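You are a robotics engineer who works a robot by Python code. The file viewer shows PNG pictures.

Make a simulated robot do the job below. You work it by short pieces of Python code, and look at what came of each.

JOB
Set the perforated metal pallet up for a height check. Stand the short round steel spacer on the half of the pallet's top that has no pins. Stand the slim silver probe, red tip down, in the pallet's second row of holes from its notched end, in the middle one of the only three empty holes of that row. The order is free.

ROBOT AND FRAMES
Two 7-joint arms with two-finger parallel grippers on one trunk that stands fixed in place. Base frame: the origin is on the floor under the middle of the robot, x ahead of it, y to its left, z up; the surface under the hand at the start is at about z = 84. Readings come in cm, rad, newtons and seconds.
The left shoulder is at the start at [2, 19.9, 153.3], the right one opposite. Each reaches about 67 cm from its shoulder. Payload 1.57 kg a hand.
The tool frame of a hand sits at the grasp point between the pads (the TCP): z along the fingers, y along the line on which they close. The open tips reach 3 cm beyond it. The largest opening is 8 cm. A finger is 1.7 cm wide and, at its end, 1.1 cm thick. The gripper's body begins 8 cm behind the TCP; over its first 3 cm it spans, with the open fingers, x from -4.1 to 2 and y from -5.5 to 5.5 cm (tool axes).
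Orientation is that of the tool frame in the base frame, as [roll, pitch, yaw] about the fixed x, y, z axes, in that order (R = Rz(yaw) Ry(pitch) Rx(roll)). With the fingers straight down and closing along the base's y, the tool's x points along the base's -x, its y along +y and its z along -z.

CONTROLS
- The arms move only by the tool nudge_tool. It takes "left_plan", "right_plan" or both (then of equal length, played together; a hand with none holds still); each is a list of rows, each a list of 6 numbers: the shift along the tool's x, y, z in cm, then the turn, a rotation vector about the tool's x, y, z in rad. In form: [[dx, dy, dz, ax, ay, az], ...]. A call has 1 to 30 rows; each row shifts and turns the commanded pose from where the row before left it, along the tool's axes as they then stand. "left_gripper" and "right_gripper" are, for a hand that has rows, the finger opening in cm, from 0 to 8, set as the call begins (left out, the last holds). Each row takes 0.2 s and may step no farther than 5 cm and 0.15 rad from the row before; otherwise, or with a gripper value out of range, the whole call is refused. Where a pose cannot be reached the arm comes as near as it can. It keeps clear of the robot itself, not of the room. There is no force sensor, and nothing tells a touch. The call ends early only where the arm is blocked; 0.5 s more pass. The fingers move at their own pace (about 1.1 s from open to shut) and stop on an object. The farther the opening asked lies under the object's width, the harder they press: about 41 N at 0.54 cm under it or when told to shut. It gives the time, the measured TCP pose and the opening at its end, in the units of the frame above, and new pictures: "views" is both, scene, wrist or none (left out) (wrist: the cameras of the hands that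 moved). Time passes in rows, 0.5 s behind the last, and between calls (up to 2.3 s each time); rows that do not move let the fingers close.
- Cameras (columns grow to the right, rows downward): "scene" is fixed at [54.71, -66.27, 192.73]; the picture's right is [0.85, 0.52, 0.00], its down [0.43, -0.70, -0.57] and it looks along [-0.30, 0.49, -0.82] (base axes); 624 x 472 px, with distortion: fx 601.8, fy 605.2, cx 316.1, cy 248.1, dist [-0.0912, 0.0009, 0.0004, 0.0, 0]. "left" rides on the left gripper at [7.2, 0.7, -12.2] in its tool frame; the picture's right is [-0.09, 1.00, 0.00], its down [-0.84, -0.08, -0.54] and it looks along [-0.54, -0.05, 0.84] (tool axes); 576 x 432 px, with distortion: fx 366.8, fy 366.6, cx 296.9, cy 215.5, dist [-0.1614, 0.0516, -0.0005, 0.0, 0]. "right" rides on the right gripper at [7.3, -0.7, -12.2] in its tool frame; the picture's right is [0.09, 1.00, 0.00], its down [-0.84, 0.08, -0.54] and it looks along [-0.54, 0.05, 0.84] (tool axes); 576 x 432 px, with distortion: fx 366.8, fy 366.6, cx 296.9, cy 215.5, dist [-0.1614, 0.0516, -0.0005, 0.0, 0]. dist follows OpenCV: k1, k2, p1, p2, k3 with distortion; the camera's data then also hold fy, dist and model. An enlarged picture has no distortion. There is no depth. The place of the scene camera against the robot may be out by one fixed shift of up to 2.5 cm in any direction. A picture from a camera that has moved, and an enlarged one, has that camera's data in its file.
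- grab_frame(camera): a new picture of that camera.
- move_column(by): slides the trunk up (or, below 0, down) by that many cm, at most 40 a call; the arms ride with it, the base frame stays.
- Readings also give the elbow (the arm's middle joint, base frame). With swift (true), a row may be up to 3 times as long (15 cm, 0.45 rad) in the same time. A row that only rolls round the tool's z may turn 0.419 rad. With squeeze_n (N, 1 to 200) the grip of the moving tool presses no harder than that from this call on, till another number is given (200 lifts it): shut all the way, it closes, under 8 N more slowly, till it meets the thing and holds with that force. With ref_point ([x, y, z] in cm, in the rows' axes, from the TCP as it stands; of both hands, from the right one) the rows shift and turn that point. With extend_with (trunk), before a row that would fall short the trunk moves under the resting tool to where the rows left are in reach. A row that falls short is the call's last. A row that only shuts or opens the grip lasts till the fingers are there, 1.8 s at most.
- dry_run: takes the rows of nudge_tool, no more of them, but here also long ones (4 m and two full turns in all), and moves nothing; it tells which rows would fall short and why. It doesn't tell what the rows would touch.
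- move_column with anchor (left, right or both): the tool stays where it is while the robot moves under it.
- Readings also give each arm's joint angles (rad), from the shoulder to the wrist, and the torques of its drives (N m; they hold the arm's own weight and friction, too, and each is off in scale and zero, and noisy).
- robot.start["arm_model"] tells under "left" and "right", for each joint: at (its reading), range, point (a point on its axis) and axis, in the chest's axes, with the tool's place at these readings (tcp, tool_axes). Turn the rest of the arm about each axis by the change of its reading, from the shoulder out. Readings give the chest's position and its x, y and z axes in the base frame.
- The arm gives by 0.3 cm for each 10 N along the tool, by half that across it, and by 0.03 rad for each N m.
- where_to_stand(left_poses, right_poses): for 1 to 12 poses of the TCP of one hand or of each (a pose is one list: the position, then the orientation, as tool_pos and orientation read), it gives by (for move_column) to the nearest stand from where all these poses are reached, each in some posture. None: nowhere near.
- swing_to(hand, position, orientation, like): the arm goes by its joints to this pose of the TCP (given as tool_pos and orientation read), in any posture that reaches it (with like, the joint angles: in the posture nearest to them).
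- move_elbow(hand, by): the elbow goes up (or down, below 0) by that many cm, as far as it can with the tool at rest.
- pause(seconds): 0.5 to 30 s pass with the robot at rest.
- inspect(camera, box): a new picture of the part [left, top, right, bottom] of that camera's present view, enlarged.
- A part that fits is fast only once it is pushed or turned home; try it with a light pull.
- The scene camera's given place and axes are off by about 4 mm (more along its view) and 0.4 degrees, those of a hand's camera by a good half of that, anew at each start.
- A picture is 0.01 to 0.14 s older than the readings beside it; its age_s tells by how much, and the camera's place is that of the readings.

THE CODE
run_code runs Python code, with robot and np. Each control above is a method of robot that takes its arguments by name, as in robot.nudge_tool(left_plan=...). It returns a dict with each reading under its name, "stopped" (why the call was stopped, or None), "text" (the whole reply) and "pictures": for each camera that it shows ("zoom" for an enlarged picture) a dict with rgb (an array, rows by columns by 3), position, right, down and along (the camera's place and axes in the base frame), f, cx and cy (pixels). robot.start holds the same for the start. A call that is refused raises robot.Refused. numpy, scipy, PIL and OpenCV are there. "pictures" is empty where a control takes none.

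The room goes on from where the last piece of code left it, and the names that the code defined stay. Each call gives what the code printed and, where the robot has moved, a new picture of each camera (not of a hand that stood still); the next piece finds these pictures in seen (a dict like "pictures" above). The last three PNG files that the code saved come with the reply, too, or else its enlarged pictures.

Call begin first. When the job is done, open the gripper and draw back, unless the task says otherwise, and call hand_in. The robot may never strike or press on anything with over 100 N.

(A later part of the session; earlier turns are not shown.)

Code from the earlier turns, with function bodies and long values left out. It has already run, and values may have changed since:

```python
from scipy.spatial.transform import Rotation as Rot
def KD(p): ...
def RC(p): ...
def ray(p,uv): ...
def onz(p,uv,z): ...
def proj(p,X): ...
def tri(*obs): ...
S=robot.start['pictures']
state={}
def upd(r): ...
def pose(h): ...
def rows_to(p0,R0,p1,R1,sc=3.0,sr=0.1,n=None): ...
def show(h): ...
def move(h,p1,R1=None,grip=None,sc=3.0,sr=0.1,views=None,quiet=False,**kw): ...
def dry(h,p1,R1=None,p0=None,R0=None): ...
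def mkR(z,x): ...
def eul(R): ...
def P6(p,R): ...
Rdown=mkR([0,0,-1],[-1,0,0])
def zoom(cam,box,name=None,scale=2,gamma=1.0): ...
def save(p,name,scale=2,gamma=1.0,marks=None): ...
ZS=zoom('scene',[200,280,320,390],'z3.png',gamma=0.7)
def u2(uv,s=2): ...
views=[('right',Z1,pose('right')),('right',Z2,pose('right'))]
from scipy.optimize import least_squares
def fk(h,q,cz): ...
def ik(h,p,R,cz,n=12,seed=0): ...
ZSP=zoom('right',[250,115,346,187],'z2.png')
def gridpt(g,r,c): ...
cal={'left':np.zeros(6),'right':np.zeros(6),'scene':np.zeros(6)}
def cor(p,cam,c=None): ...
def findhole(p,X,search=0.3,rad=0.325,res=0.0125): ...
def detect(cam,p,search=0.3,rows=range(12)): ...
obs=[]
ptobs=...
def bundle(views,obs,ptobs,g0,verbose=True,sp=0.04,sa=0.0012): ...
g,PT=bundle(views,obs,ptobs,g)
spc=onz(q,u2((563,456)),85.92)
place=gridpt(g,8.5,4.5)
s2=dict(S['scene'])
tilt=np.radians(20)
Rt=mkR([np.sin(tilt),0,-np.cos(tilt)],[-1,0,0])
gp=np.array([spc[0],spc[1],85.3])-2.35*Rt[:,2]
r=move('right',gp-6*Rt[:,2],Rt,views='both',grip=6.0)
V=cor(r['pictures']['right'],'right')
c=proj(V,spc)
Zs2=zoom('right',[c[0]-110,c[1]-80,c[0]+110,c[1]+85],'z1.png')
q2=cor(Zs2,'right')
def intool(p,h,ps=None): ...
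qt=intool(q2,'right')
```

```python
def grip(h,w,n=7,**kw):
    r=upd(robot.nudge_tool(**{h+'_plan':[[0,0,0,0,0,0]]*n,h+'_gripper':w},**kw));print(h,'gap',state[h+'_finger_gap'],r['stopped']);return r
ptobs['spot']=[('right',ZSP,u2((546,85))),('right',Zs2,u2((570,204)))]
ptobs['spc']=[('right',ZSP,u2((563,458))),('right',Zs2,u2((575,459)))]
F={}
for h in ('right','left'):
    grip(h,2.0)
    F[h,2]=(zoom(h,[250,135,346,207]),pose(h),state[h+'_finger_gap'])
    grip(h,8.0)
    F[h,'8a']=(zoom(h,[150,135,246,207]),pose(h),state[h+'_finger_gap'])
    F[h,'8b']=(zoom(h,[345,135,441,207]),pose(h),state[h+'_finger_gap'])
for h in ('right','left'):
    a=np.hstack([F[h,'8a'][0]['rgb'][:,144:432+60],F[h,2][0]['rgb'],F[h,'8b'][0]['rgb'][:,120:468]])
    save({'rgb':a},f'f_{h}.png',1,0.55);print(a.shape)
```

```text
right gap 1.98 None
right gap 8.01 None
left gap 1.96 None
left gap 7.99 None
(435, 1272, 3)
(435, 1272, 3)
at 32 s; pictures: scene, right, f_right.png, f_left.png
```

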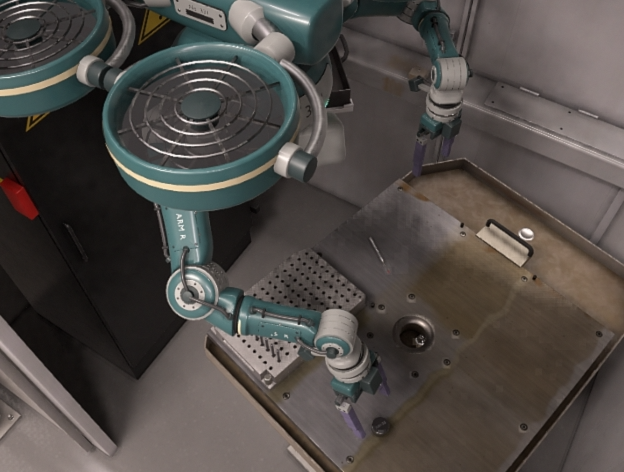

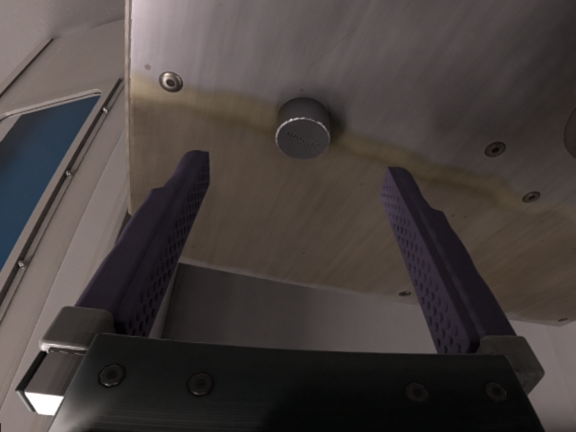

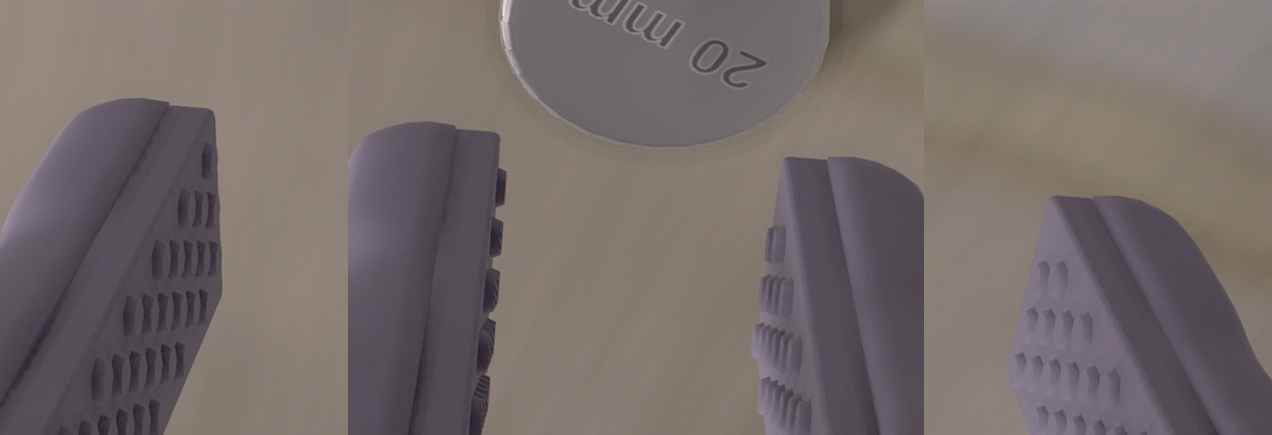

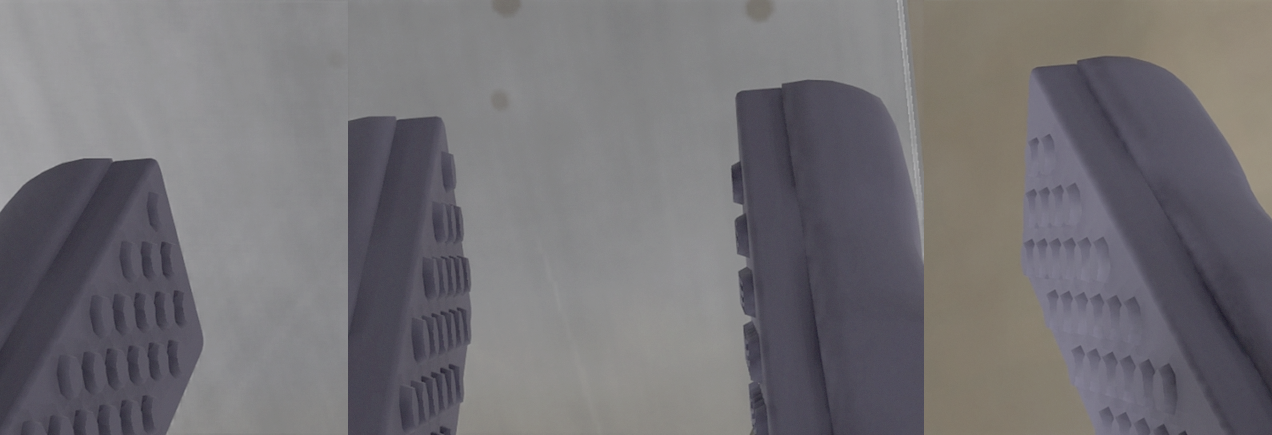

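```python
def A(x,y):return (x+144,y)
def B(x,y):return (x-348,y)
def C_(x,y):return (x-924+120,y)
fobs=[('right','8a',+1,-1,A(213.5,108)),('right','8a',-1,-1,A(221.5,299)),('right',2,+1,-1,B(499,132)),('right',2,+1,+1,B(785,157)),('right','8b',+1,+1,C_(1053,196)),('right','8b',-1,+1,C_(1007,381)),
('left','8a',+1,-1,A(156,158)),('left','8a',-1,-1,A(204,345)),('left',2,+1,-1,B(442,116)),('left',2,+1,+1,B(736,91)),('left','8b',+1,+1,C_(1031,67)),('left','8b',-1,+1,C_(1021,262))]
def bundle(views,obs,ptobs,g0,verbose=True,sp=0.04,sa=0.0012):
    names=list(ptobs);nv=len(views)
    X0=[tri(*[(cor(p,c),uv) for c,p,uv in ptobs[n]])[0] for n in names]
    keys=[];
    def key(cam,p): return (cam,)+tuple(np.round(p['position'],1))
    for cam,p,_ in views: 
        if key(cam,p) not in keys: keys.append(key(cam,p))
    for n in names:
        for cam,p,uv in ptobs[n]:
            if key(cam,p) not in keys: keys.append(key(cam,p))
    x0=np.r_[g0,cal['left'],cal['right'],cal['scene'],np.ravel(X0),[0.77,0.08,3.0],np.zeros(6*len(keys))]
    n0=24+3*len(names)+3
    FT=[intool(F[h,k][0],h,F[h,k][1]) for h,k,*_ in fobs]
    def f(x,ret=False):
        C={'left':x[6:12],'right':x[12:18],'scene':x[18:24]};J=x[n0:].reshape(-1,6);res=[];per=[]
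        for (cam,p,_),o in zip(views,obs):
            if not o: per.append(None);continue
            q=cor(p,cam,C[cam]+(J[keys.index(key(cam,p))] if cam!='scene' else 0))
            e=proj(q,[gridpt(x[:6],*k) for k in o]).reshape(-1,2)-np.array([h[0] for h in o.values()])
            res.append(e.ravel()/0.4);per.append(round(float(np.sqrt((e**2).mean())),2))
        for i,n in enumerate(names):
            for cam,p,uv in ptobs[n]:
                q=cor(p,cam,C[cam]+(J[keys.index(key(cam,p))] if cam!='scene' else 0))
                e=proj(q,x[24+3*i:27+3*i])-uv;res.append(e/0.7);per.append((n,e.round(1).tolist()))
        w,e_,zt=x[n0-3:n0]
        for (h,k,sx,sy,uv),p in zip(fobs,FT):
            e=proj(cor(p,h,C[h]),[sx*w,sy*((8 if k!=2 else 1.98)/2+e_),zt])-uv;res.append(e/2.5);per.append((h[0]+str(k),e.round(0).tolist()))
        if ret:return per
        s=np.r_[[0.22]*3,[0.004]*3]
        res+=[C['left']/s,C['right']/s,C['scene']/np.r_[[1.5]*3,[0.007]*3],(J/np.r_[[sp]*3,[sa]*3]).ravel(),[(zt-3)/0.1]]
        return np.concatenate(res)
    s=least_squares(f,x0,loss='soft_l1',f_scale=3,x_scale='jac');x=s.x
    cov=np.linalg.pinv(s.jac.T@s.jac);sd=np.sqrt(np.diag(cov))
    if verbose:
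        print('grid',x[:6],'sd',sd[:6]);print('finger',x[n0-3:n0],sd[n0-3:n0])
        for nm,i in (('left',6),('right',12),('scene',18)): print(nm,x[i:i+3],np.degrees(x[i+3:i+6]))
        for i,n in enumerate(names):print(n,x[24+3*i:27+3*i],sd[24+3*i:27+3*i])
        print(f(x,True));J=x[n0:].reshape(-1,6)
        for k,j in zip(keys,J):print(k[0],np.array(k[1:]),j[:3],np.degrees(j[3:]))
    cal['left'],cal['right'],cal['scene']=x[6:12].copy(),x[12:18].copy(),x[18:24].copy()
    return x[:6].copy(),{n:x[24+3*i:27+3*i].copy() for i,n in enumerate(names)}
g,PT=bundle(views,obs,ptobs,g)
```

```text
grid [ 11.169 -24.755  87.886  -0.246   1.595   2.108] sd [0.038 0.029 0.063 0.001 0.002 0.003]
finger [0.834 0.092 2.878] [0.008 0.012 0.074]
left [0.311 0.058 0.272] [ 0.11   0.176 -0.216]
right [-0.067 -0.221 -0.327] [0.074 0.226 0.037]
scene [ 0. -0. -0.] [-0. -0.  0.]
tip [29.676  3.92  84.129] [0.044 0.037 0.085]
butt [21.836  9.852 84.089] [0.04  0.04  0.089]
neck [27.314  5.729 84.227] [0.041 0.036 0.083]
spot [ 42.127 -28.134  84.457] [0.136 0.041 0.251]
spc [ 44.087 -27.842  86.332] [0.137 0.04  0.2  ]
[0.2, 0.33, 0.46, 0.24, 0.17, 0.19, 0.17, ('tip', [0.0, 0.5]), ('tip', [-0.2, -0.5]), ('tip', [-0.2, 0.1]), ('butt', [-0.2, -0.3]), ('butt', [0.5, 0.2]), ('neck', [-0.6, 0.0]), ('neck', [0.7, 0.1]), ('neck', [-0.2, -0.7]), ('spot', [0.1, 0.0]), ('spot', [-0.1, -0.0]), ('spc', [-0.0, -0.0]), ('spc', [0.1, 0.0]), ('r8a', [-3.0, 1.0]), ('r8a', [-3.0, 0.0]), ('r2', [1.0, 1.0]), ('r2', [1.0, 0.0]), ('r8b', [2.0, 1.0]), ('r8b', [3.0, -3.0]), ('l8a', [2.0, -3.0]), ('l8a', [2.0, -2.0]), ('l2', [1.0, -2.0]), ('l2', [-0.0, -0.0]), ('l8b', [-2.0, 1.0]), ('l8b', [-1.0, 4.0])]
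right [ 12.8 -24.8 120.2] [-0.054 -0.011  0.111] [-0.034 -0.049 -0.043]
right [ 10.3 -36.7 115.8] [0.027 0.003 0.011] [0.033 0.01  0.151]
right [ 10.5 -13.9 115.8] [-0.013 -0.001 -0.033] [-0.002  0.022 -0.058]
left [ 23.5  10.6 117.5] [0.047 0.088 0.055] [0.034 0.161 0.005]
left [ 20.4   2.9 113.4] [-0.087 -0.029 -0.106] [-0.028 -0.101 -0.06 ]
left [ 15.4  21.4 109.6] [ 0.     0.019 -0.017] [-0.04  -0.049 -0.029]
right [ 32.8 -29.  113.9] [0.004 0.    0.   ] [-0.001  0.006  0.003]
right [ 30.8 -28.8 102.1] [-0.004 -0.    -0.   ] [ 0.    -0.003 -0.003]
at 32 s; pictures: none, as the robot has not moved
```

```python
spc=np.array([44.25,-27.84,86.0])
gp=np.array([spc[0],spc[1],85.3])-2.35*Rt[:,2]
r=move('right',gp-1.6*Rt[:,2],Rt,views='wrist',grip=6.0,sc=1.0)
V=cor(r['pictures']['right'],'right');c=proj(V,spc);print(c)
Zs3=zoom('right',[c[0]-110,c[1]-85,c[0]+110,c[1]+80],'z1.png')
Zsc=zoom('scene',[335,380,425,448],'z2.png',gamma=0.6)
```

```text
right pos [ 42.91 -27.77  88.96] ori [-3.137  0.343 -3.14 ] gap 5.99 q [ 0.534  0.548 -0.621  1.141  0.639 -1.072  0.272] elbow [14.77, -31.19, 114.27] chest z 131.51
  err [ 0.011  0.07  -0.052] [-0.248  0.347  0.002]
[296.516 176.429]
at 33 s; pictures: scene, right, z1.png, z2.png
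```

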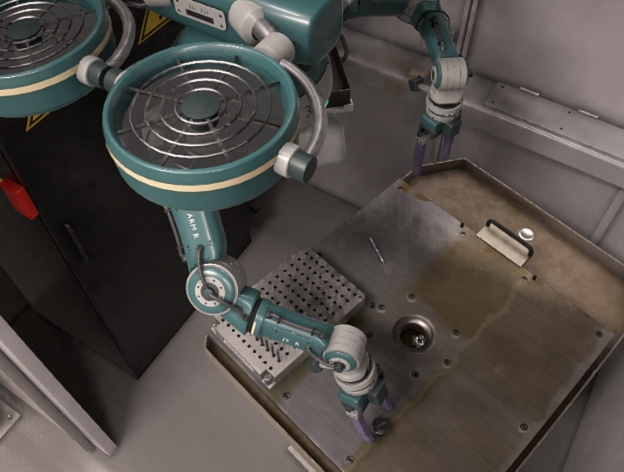

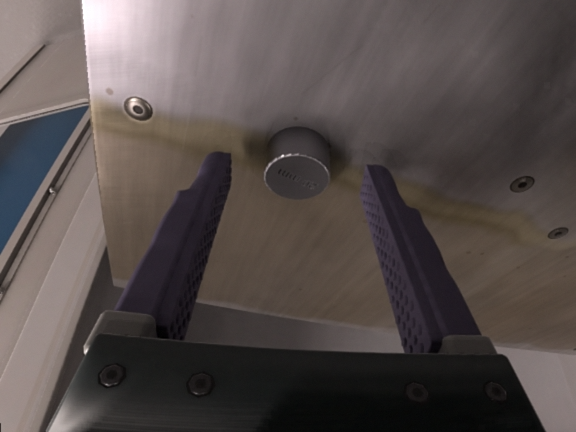

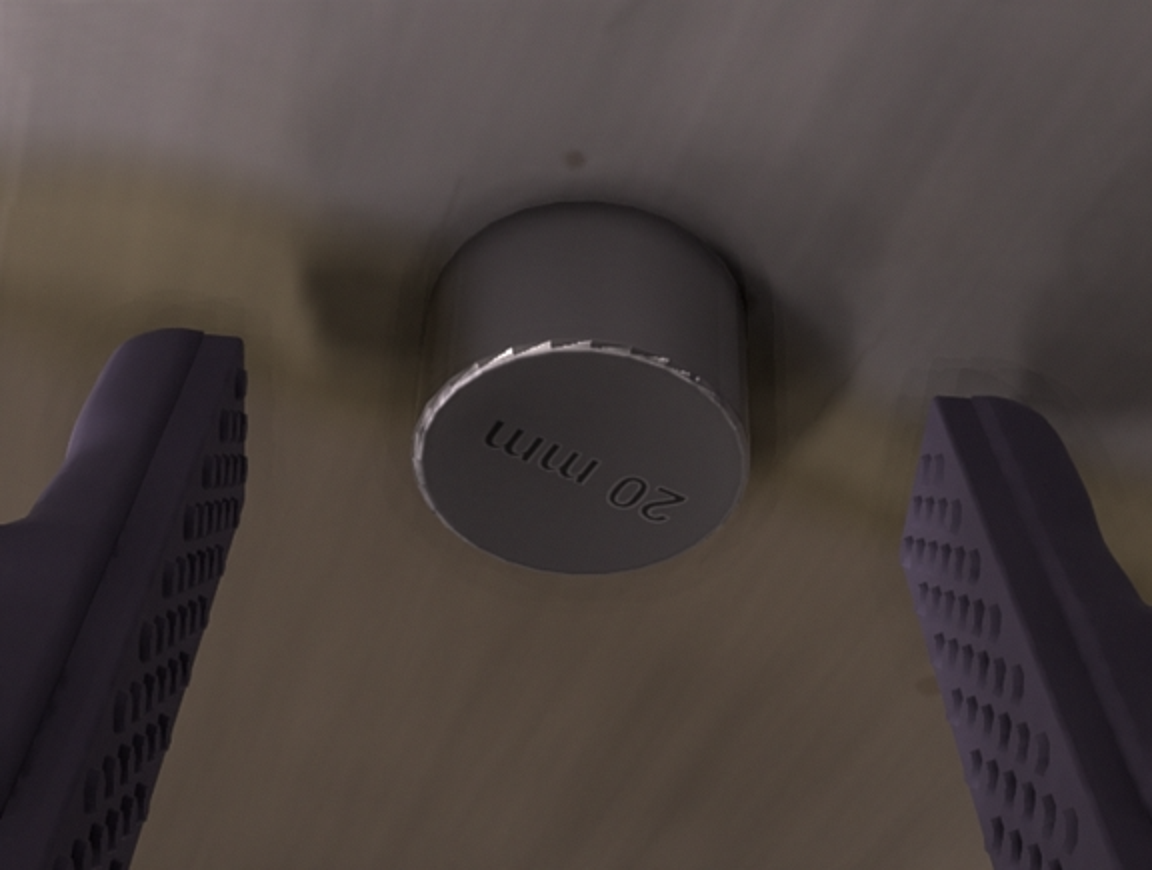

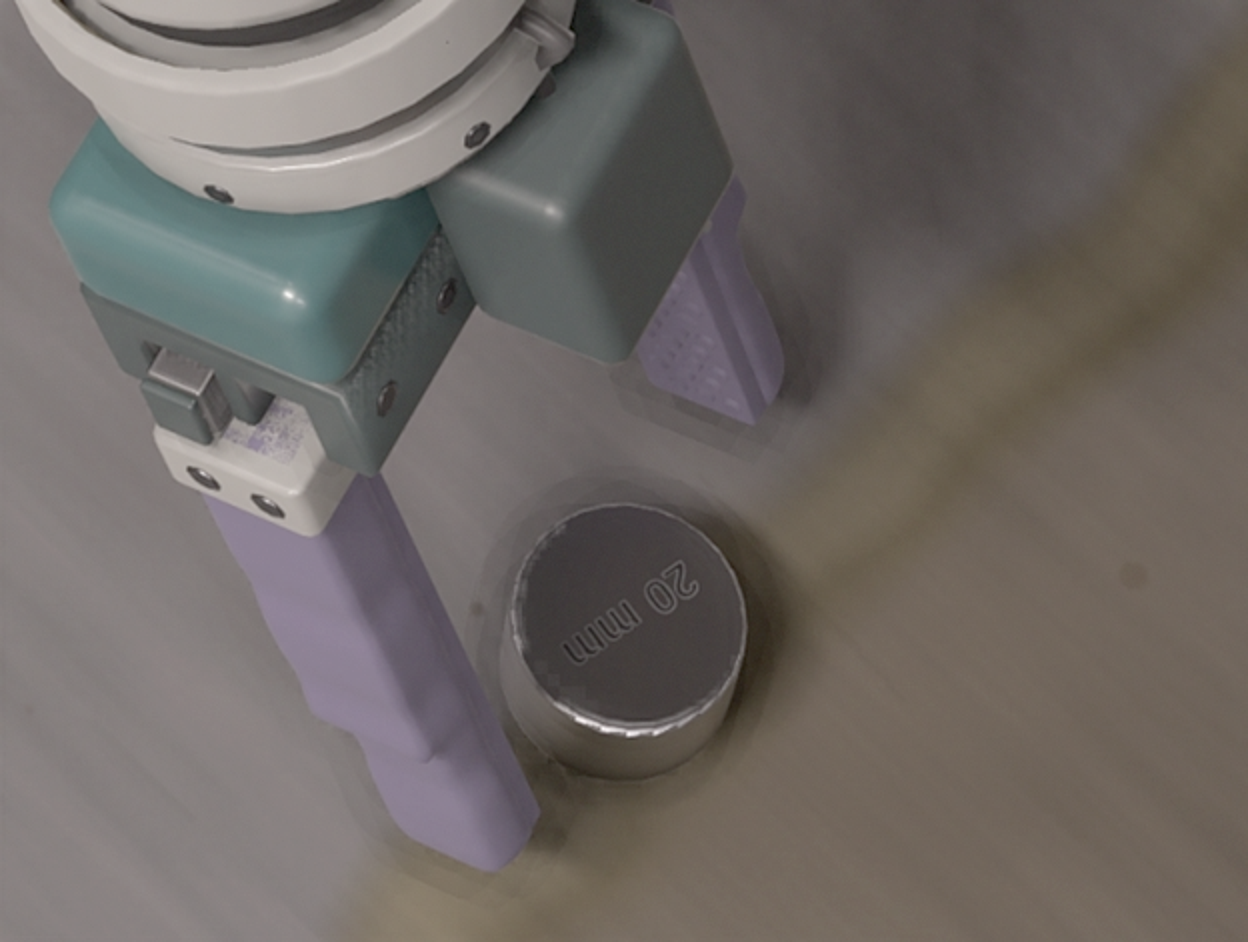

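```python
q3=cor(Zs3,'right')
ptobs['spot'].append(('right',Zs3,u2((574,159))));ptobs['spc'].append(('right',Zs3,u2((581,461))))
views.append(('scene',ZS,None))
obs.append({(0,0):(u2((310,341)),),(0,9):(u2((718,748)),),(1,2):(u2((468,373)),),(3,0):(u2((515,179)),),(3,9):(u2((925,568)),)})
g,PT=bundle(views,obs,ptobs,g,verbose=False)
obs[-1]=detect('scene',ZS,0.3);print(len(obs[-1]))
ZS2=zoom('scene',[270,245,380,328]);views.append(('scene',ZS2,None));obs.append(detect('scene',ZS2,0.3));print(len(obs[-1]))
ZS3=zoom('scene',[335,215,415,280],'z1.png',gamma=0.7)
ptobs['spot'].append(('scene',Zsc,u2((476,608))));ptobs['spc'].append(('scene',Zsc,u2((629,613))))
g,PT=bundle(views,obs,ptobs,g)
```

```text
69
53
grid [ 11.138 -24.773  87.834  -0.247   1.595   2.108] sd [0.035 0.027 0.056 0.001 0.002 0.002]
finger [0.833 0.088 2.894] [0.008 0.012 0.072]
left [0.314 0.05  0.315] [ 0.122  0.155 -0.146]
right [-0.065 -0.241 -0.295] [0.043 0.217 0.109]
scene [-0.332 -1.47  -0.781] [ 0.451 -0.089  0.07 ]
tip [29.692  3.881 84.082] [0.043 0.032 0.08 ]
butt [21.859  9.825 84.037] [0.039 0.037 0.084]
neck [27.333  5.692 84.178] [0.041 0.033 0.078]
spot [ 42.411 -28.078  83.993] [0.047 0.028 0.077]
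spc [ 44.394 -27.776  85.913] [0.049 0.028 0.066]
[0.2, 0.33, 0.46, 0.24, 0.17, 0.19, 0.17, 0.17, 0.26, ('tip', [0.0, 0.6]), ('tip', [-0.2, -0.5]), ('tip', [-0.2, 0.0]), ('butt', [-0.2, -0.3]), ('butt', [0.5, 0.2]), ('neck', [-0.6, 0.0]), ('neck', [0.7, 0.1]), ('neck', [-0.2, -0.7]), ('spot', [-0.2, 0.1]), ('spot', [-0.2, 0.3]), ('spot', [0.0, -0.5]), ('spot', [0.4, -0.5]), ('spc', [0.3, 0.2]), ('spc', [0.3, -0.4]), ('spc', [0.1, 0.6]), ('spc', [-1.0, 1.0]), ('r8a', [-3.0, 1.0]), ('r8a', [-3.0, 1.0]), ('r2', [1.0, 1.0]), ('r2', [0.0, 0.0]), ('r8b', [2.0, -0.0]), ('r8b', [3.0, -4.0]), ('l8a', [2.0, -2.0]), ('l8a', [2.0, -1.0]), ('l2', [1.0, -1.0]), ('l2', [-1.0, -1.0]), ('l8b', [-2.0, 0.0]), ('l8b', [-1.0, 3.0])]
right [ 12.8 -24.8 120.2] [-0.066 -0.028  0.118] [-0.007 -0.065 -0.03 ]
right [ 10.3 -36.7 115.8] [ 0.003 -0.02  -0.001] [ 0.054 -0.017  0.159]
right [ 10.5 -13.9 115.8] [-0.013 -0.021 -0.024] [ 0.037  0.019 -0.047]
left [ 23.5  10.6 117.5] [0.026 0.104 0.065] [0.029 0.159 0.016]
left [ 20.4   2.9 113.4] [-0.103 -0.021 -0.098] [-0.034 -0.116 -0.052]
left [ 15.4  21.4 109.6] [ 0.011  0.024 -0.014] [-0.046 -0.057 -0.026]
scene [ 54.7 -66.3 192.7] [ 0. -0. -0.] [ 0. -0.  0.]
right [ 32.8 -29.  113.9] [0.019 0.064 0.011] [-0.103  0.028 -0.003]
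right [ 30.8 -28.8 102.1] [ 0.021 -0.021  0.001] [0.021 0.023 0.   ]
right [ 32.1 -28.4  98. ] [ 0.026  0.014 -0.013] [-0.01   0.023  0.004]
at 33 s; pictures: z1.png
```

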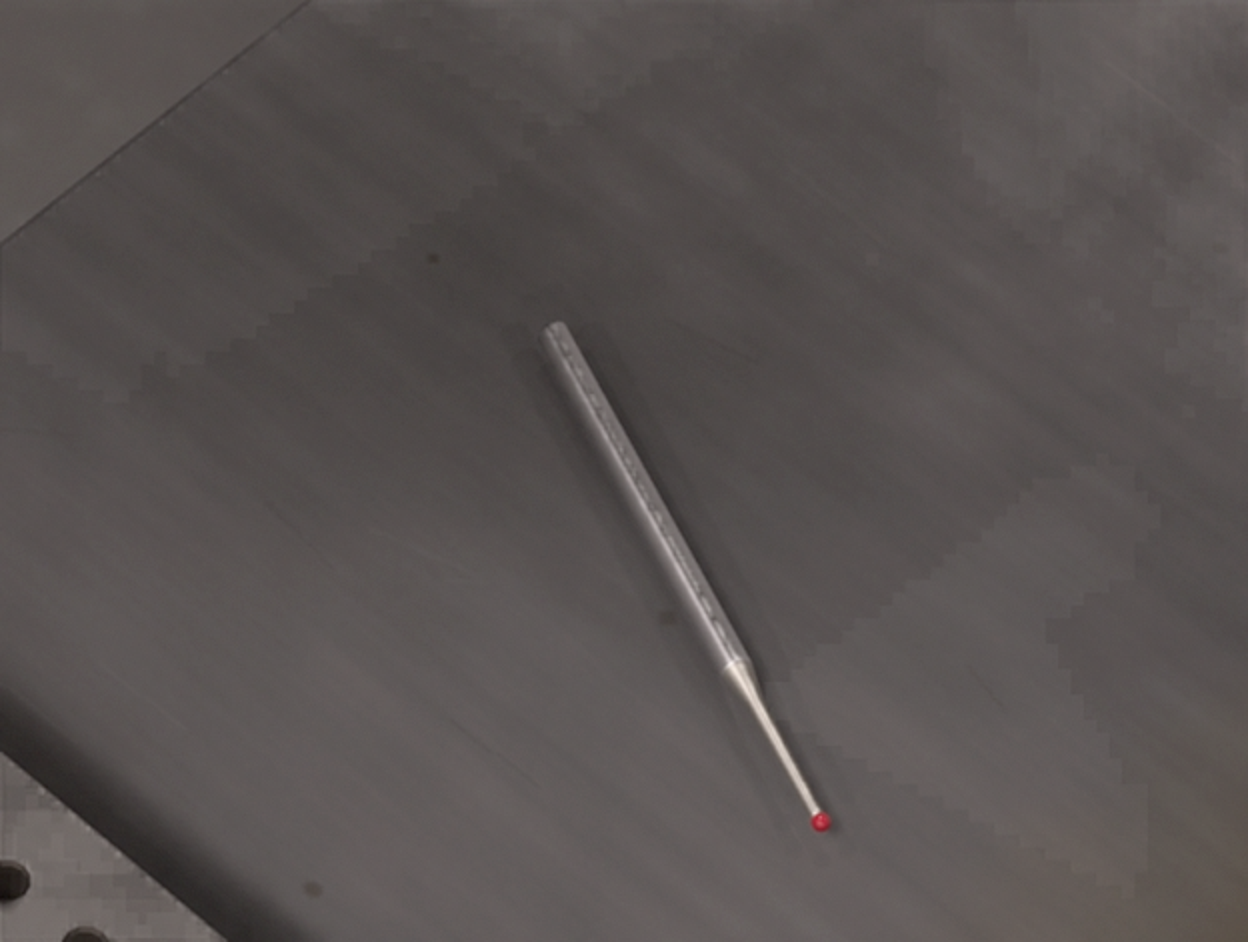

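```python
ptobs['tip'].append(('scene',ZS3,u2((821,822))));ptobs['butt'].append(('scene',ZS3,u2((554,329))));ptobs['neck'].append(('scene',ZS3,u2((736,668))))
spc=PT['spc'].copy()
gp=np.array([spc[0],spc[1],85.15])-2.35*Rt[:,2]
r=move('right',gp,Rt,sc=0.5,grip=4.6)
r=grip('right',0,n=9,squeeze_n=20,views='wrist');show('right')
Pg=pose('right')
Zs4=zoom('right',[200,90,400,240],'z1.png',gamma=0.7)
Zsc2=zoom('scene',[335,380,425,448],'z2.png',gamma=0.6)
```

```text
right pos [ 43.75 -27.71  87.44] ori [ 3.14   0.355 -3.141] gap 4.6 q [ 0.564  0.496 -0.628  1.004  0.642 -0.988  0.218] elbow [15.3, -29.63, 114.04] chest z 131.51
  err [0.159 0.066 0.082] [ 0.086 -0.34   0.065]
right gap 3.12 None
right pos [ 43.48 -27.72  87.35] ori [-3.141  0.355 -3.141] gap 3.12 q [ 0.564  0.494 -0.628  0.998  0.641 -0.984  0.216] elbow [15.3, -29.94, 114.17] chest z 131.51
at 37 s; pictures: scene, right, z1.png, z2.png
```

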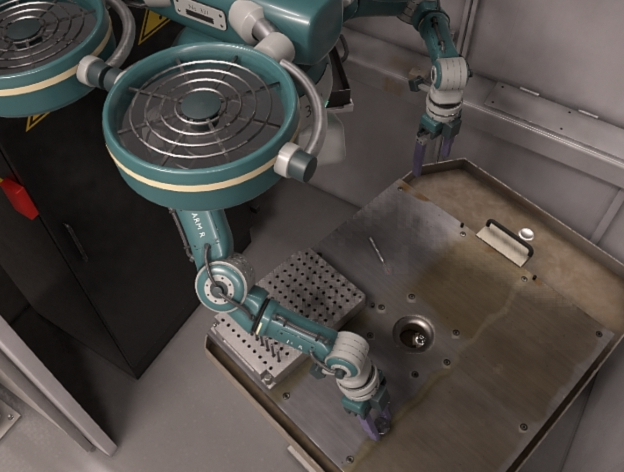

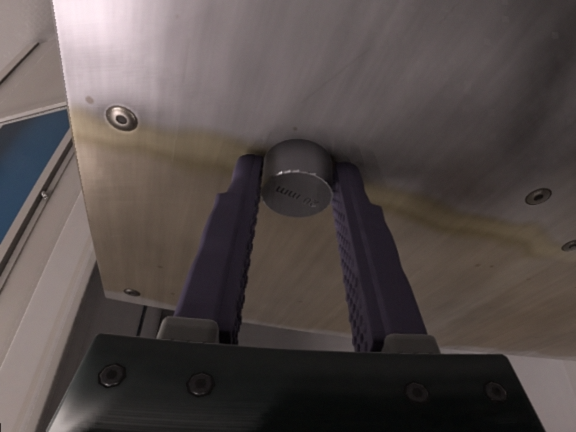

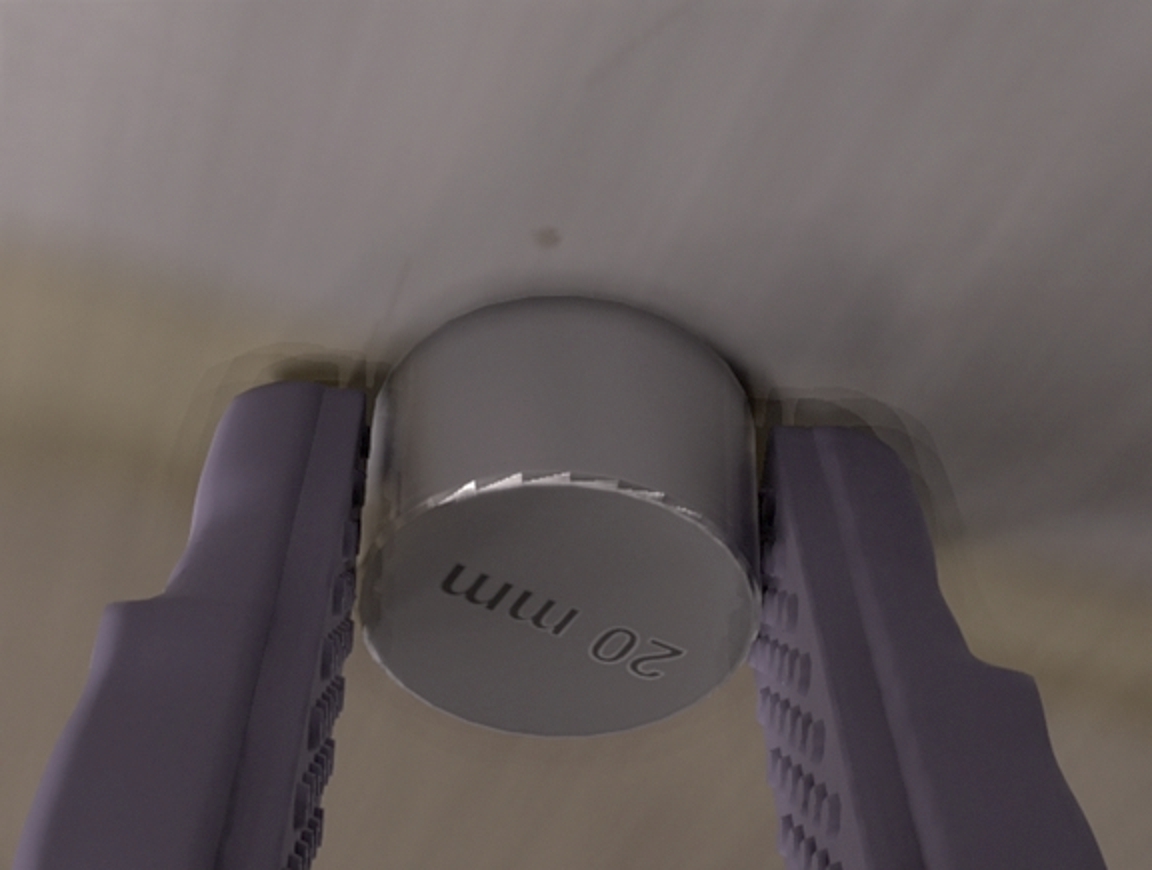

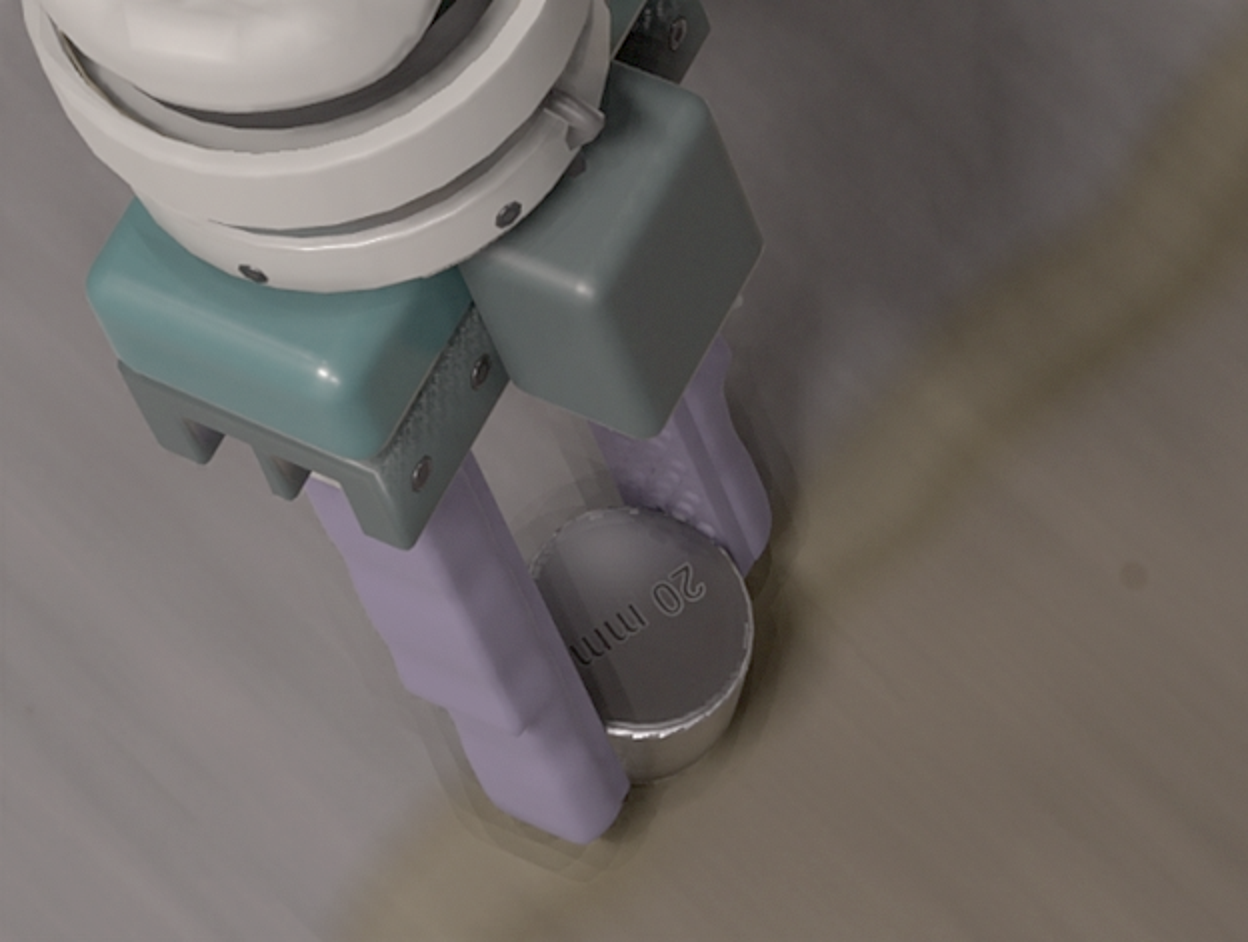

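```python
Pg=(np.array([43.6,-27.72,87.39]),Pg[1])
r=move('right',[43.6,-27.72,91],Rt,sc=1.0)
r=move('right',[38,-24,98],Rt,sc=2.0)
r=upd(robot.move_column(by=9,anchor='both'));print(r['stopped']);show('left');show('right')
place=gridpt(g,8.5,4.5)
Rz=Rot.from_euler('z',60,degrees=True).as_matrix()
Rp=Rz@Pg[1]
off=Pg[0]-np.array([spc[0]+0.05,spc[1],83.92])
pp=place+Rz@off;print(place,pp)
dry('right',pp+[0,0,5],Rp)
dry('right',pp,Rp)
r=robot.grab_frame(camera='right')
```

```text
right pos [ 43.63 -27.68  91.  ] ori [3.134 0.345 3.138] gap 3.12 q [ 0.56   0.565 -0.602  1.189  0.661 -1.136  0.272] elbow [14.97, -31.34, 114.94] chest z 131.51
  err [0.03 0.04 0.  ] [ 0.41   0.232 -0.058]
right pos [ 38.12 -24.06  98.1 ] ori [-3.139  0.35   3.14 ] gap 1.15 q [ 0.412  0.724 -0.552  1.829  0.641 -1.48   0.585] elbow [11.43, -34.52, 115.06] chest z 131.51
  err [ 0.12 -0.06  0.1 ] [-0.14  -0.053 -0.142]
None
left pos [ 28.04  23.91 101.93] ori [-3.137 -0.001  2.821] gap 7.99 q [ 0.757  1.    -1.278  1.869  1.045 -1.312  0.553] elbow [12.87, 38.8, 129.38] chest z 140.24
right pos [ 38.13 -24.01  98.02] ori [-3.139  0.35  -3.141] gap 0.0 q [ 0.342  0.625 -0.642  1.532  0.525 -1.176  0.527] elbow [10.67, -32.78, 121.74] chest z 140.24
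[ 18.873 -10.418  87.834] [ 18.403 -11.122  91.304]
every row is in reach
every row is in reach
at 43 s; pictures: scene, right
```

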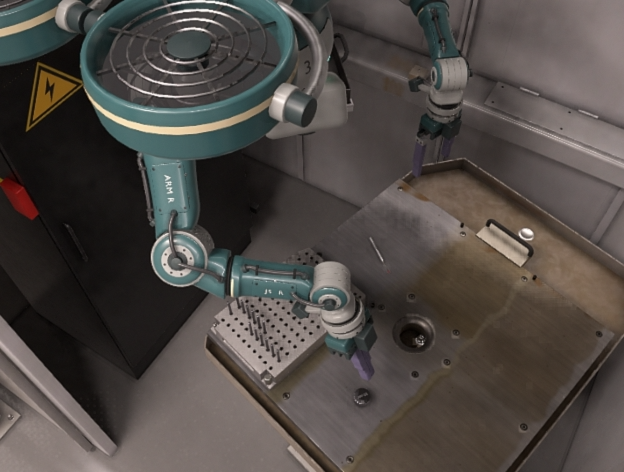

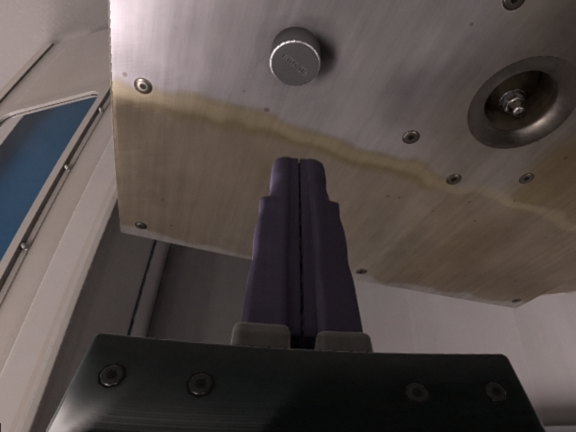

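```python
grip('right',6.0,squeeze_n=200)
Za=zoom('right',[248,20,344,92],'z1.png',gamma=0.7)
Zb=zoom('scene',[325,370,405,430],'z2.png',gamma=0.6)
print(state['right_joint torques'])
```

```text
right gap 5.98 None
[6.34, 3.52, 3.24, 3.7, -0.05, 0.31, 0.02]
at 46 s; pictures: scene, right, z1.png, z2.png
```

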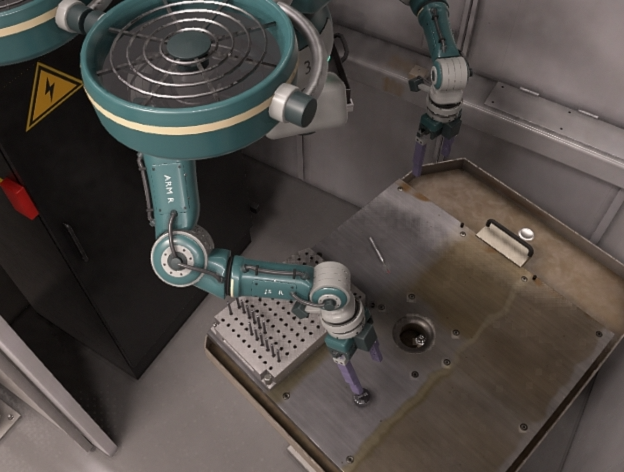

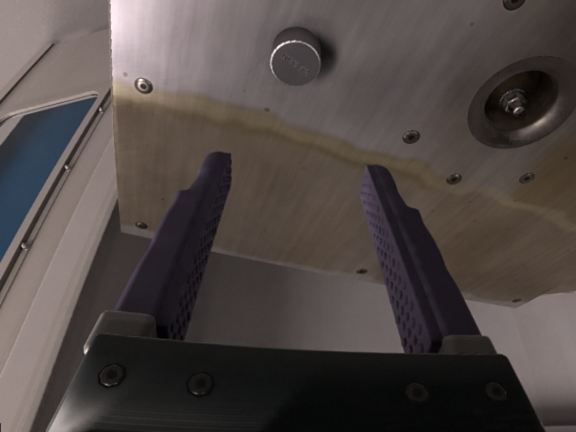

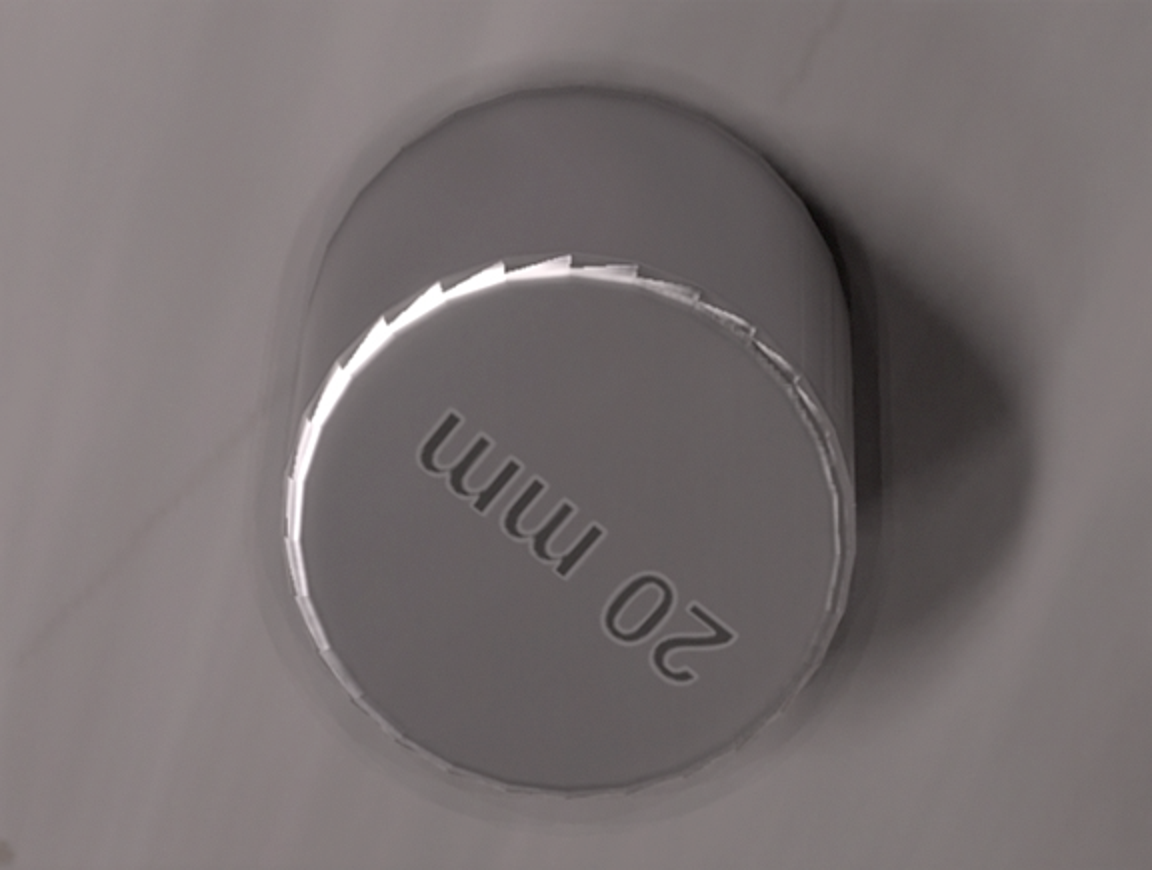

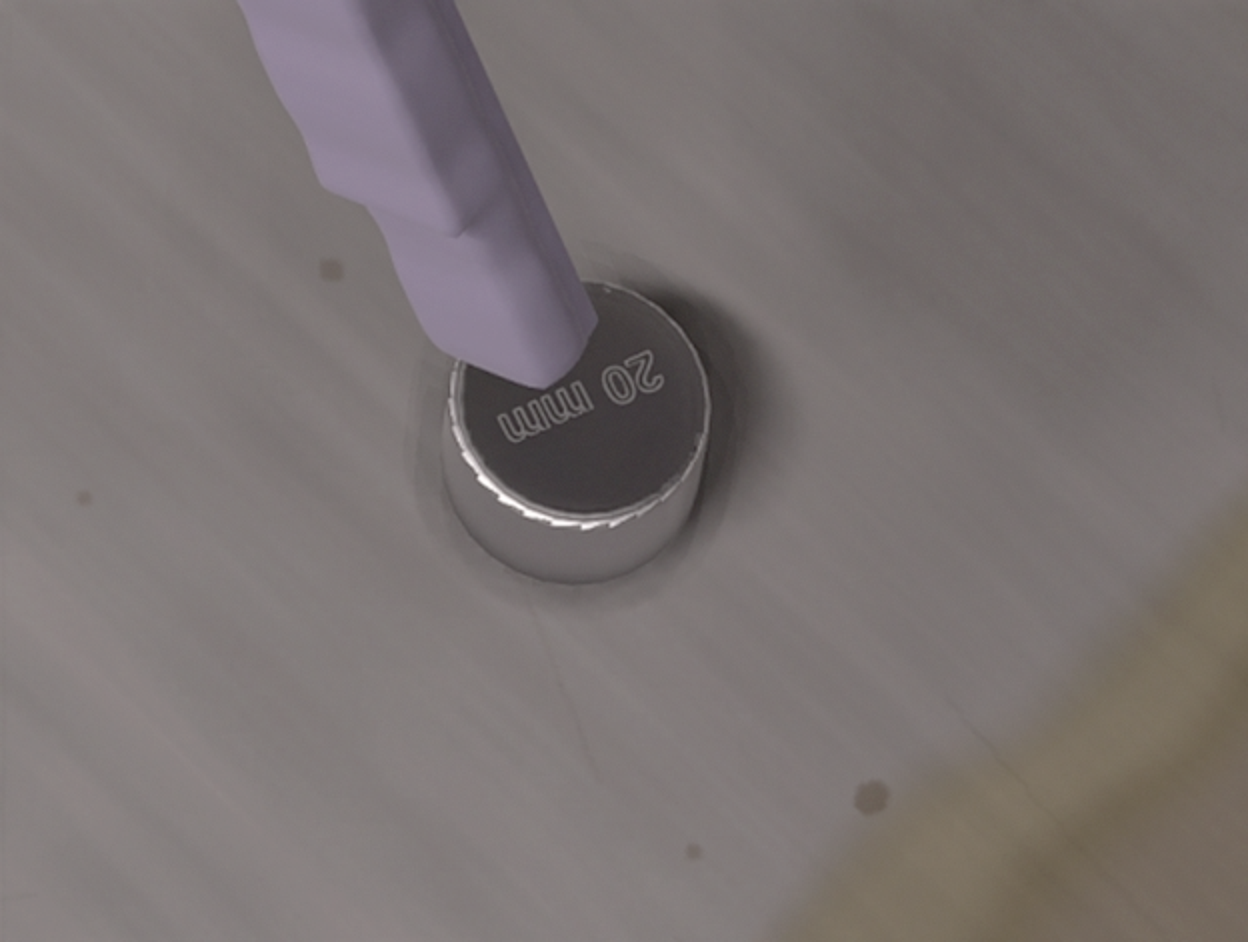

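```python
sp2,e=tri((cor(Za,'right'),u2((570,527))),(cor(Zb,'scene'),u2((580,400))));print(sp2,e,onz(cor(Za,'right'),u2((570,527)),85.9),onz(cor(Zb,'scene'),u2((580,400)),85.9))
r=upd(robot.move_column(by=-10,anchor='both'));print(r['stopped']);show('left');show('right')
cmd={h:pose(h) for h in('left','right')};errs={'left':[],'right':[]}
def mv(h,p1=None,R1=None,grip=None,sc=2.0,sr=0.08,views=None,d=None,hold=0,quiet=False,**kw):
    p0,R0=cmd[h]
    if p1 is None:p1=p0+(np.array(d,float) if d is not None else 0)
    if R1 is None:R1=R0
    p1=np.array(p1,float)
    rows=rows_to(p0,R0,p1,R1,sc,sr)+[[0.]*6]*hold
    for i in range(0,len(rows),30):
        a={h+'_plan':rows[i:i+30]}
        if grip is not None:a[h+'_gripper']=grip
        if views and i+30>=len(rows):a['views']=views
        r=upd(robot.nudge_tool(**a,**kw))
        if r['stopped']:
            print('STOPPED',r['stopped'],r['text']);cmd[h]=pose(h);return r
    cmd[h]=(p1,R1);p,R=pose(h);e=np.r_[p-p1,np.degrees(Rot.from_matrix(R@R1.T).as_rotvec())];errs[h].append(e)
    if not quiet: print(h,'cmd',p1,'err',e.round(2),'gap',state[h+'_finger_gap'],'q',np.array(state[h+'_joint angles']).round(2),'t',state['clock'])
    return r
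def dr(h,p1,R1=None): return dry(h,p1,R1,*cmd[h])
dr('right',[sp2[0],sp2[1],87.1],Rdown)
r=mv('right',[sp2[0],sp2[1],93],Rdown)
r=mv('right',[sp2[0],sp2[1],89.5],Rdown,sc=1,views='wrist',grip=5.0)
Zc=zoom('right',[200,90,400,240],'z1.png',gamma=0.7)
```

```text
[ 38.771 -24.515  85.772] [0.0, 0.0] [ 38.698 -24.517  85.9  ] [ 38.789 -24.564  85.9  ]
None
left pos [ 28.05  23.86 102.01] ori [-3.137 -0.001  2.821] gap 7.99 q [ 0.932  1.108 -1.145  2.101  1.262 -1.569  0.613] elbow [12.88, 40.13, 123.71] chest z 130.64
right pos [ 38.01 -24.07  98.12] ori [-3.137  0.35   3.14 ] gap 5.98 q [ 0.431  0.738 -0.55   1.855  0.661 -1.51   0.597] elbow [11.77, -34.87, 114.8] chest z 130.64
every row is in reach
right cmd [ 38.771 -24.515  93.   ] err [ 0.11  0.16 -0.01  0.26  0.23  0.32] gap 5.98 q [ 0.7   0.51 -0.66  1.21  0.77 -1.6   0.33] t 49.1
right cmd [ 38.771 -24.515  89.5  ] err [ 0.02  0.05 -0.09  0.15  0.23  0.32] gap 4.99 q [ 0.68  0.46 -0.68  1.07  0.74 -1.47  0.28] t 50.3
at 50 s; pictures: scene, right, z1.png
```

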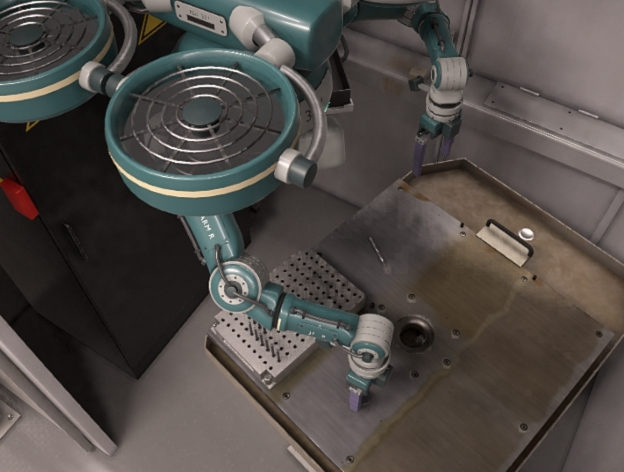

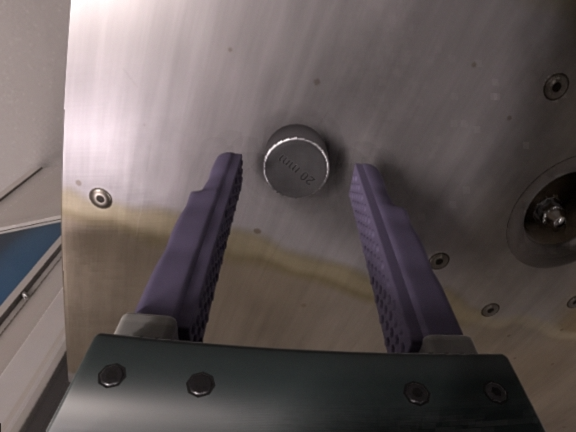

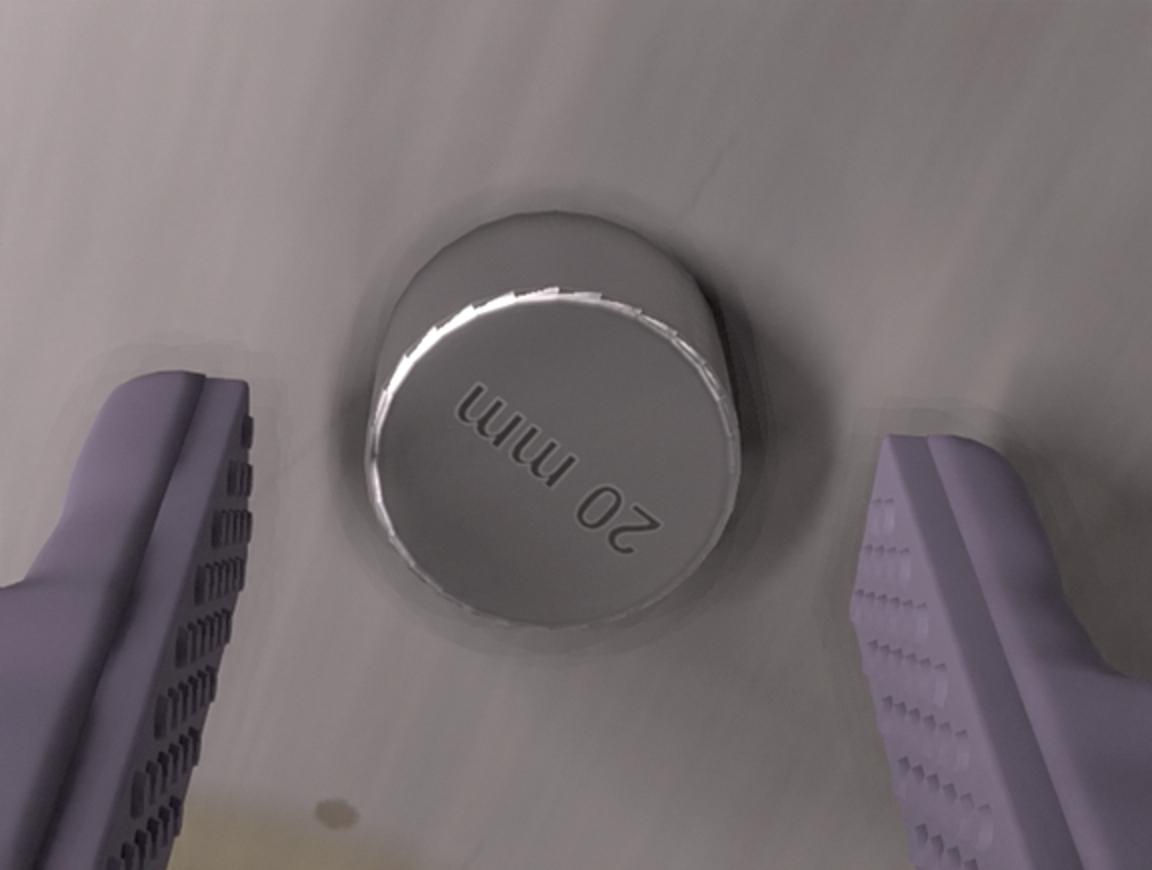

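```python
qt=intool(cor(Zc,'right'),'right')
for z in (3.4,3.6,3.8):
    a,b=onz(qt,u2((365,455)),z+0.04),onz(qt,u2((741,455)),z+0.04);n,f_=onz(qt,u2((553,286)),z+0.04),onz(qt,u2((553,630)),z)
    print(z,(a+b)/2,np.linalg.norm(a-b),(n+f_)/2,np.linalg.norm(n-f_),onz(qt,u2((553,210)),z+2))
r=mv('right',[sp2[0]-0.05,sp2[1]-0.08,87.15],Rdown,sc=0.6,views='wrist')
r=mv('right',grip=0,hold=6,views='wrist')
G0=zoom('right',[230,120,370,225])
r=mv('right',d=[0,0,0.6],sc=0.3,views='wrist')
G1=zoom('right',[230,120,370,225])
r=upd(robot.pause(seconds=3));print(state['right_finger_gap'])
G2=zoom('right',[230,120,370,225])
save({'rgb':np.hstack([G0['rgb'],G1['rgb'],G2['rgb']])},'z1.png',1,0.7)
```

```text
3.4 [ 0.179 -0.006  3.44 ] 3.1692854203523755 [0.084 0.002 3.42 ] 3.168833887983268 [ 1.625 -0.137  5.4  ]
3.6 [0.085 0.003 3.64 ] 3.2095298081302386 [-0.011  0.011  3.62 ] 3.2093608248654295 [ 1.557 -0.13   5.6  ]
3.8 [-0.008  0.012  3.84 ] 3.249774195908102 [-0.107  0.021  3.82 ] 3.249887841270472 [ 1.49  -0.124  5.8  ]
right cmd [ 38.721 -24.595  87.15 ] err [ 0.07  0.14 -0.18  0.15  0.23  0.32] gap 4.99 q [ 0.68  0.41 -0.69  0.94  0.72 -1.38  0.23] t 51.6
right cmd [ 38.721 -24.595  87.15 ] err [ 0.07  0.14 -0.18  0.15  0.23  0.32] gap 3.07 q [ 0.68  0.41 -0.69  0.94  0.72 -1.38  0.23] t 53.8
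right cmd [ 38.721 -24.595  87.75 ] err [-0.01  0.09 -0.13  0.15  0.23  0.32] gap 3.07 q [ 0.68  0.43 -0.69  0.97  0.72 -1.4   0.24] t 54.6
3.07
at 58 s; pictures: scene, right, z1.png
```

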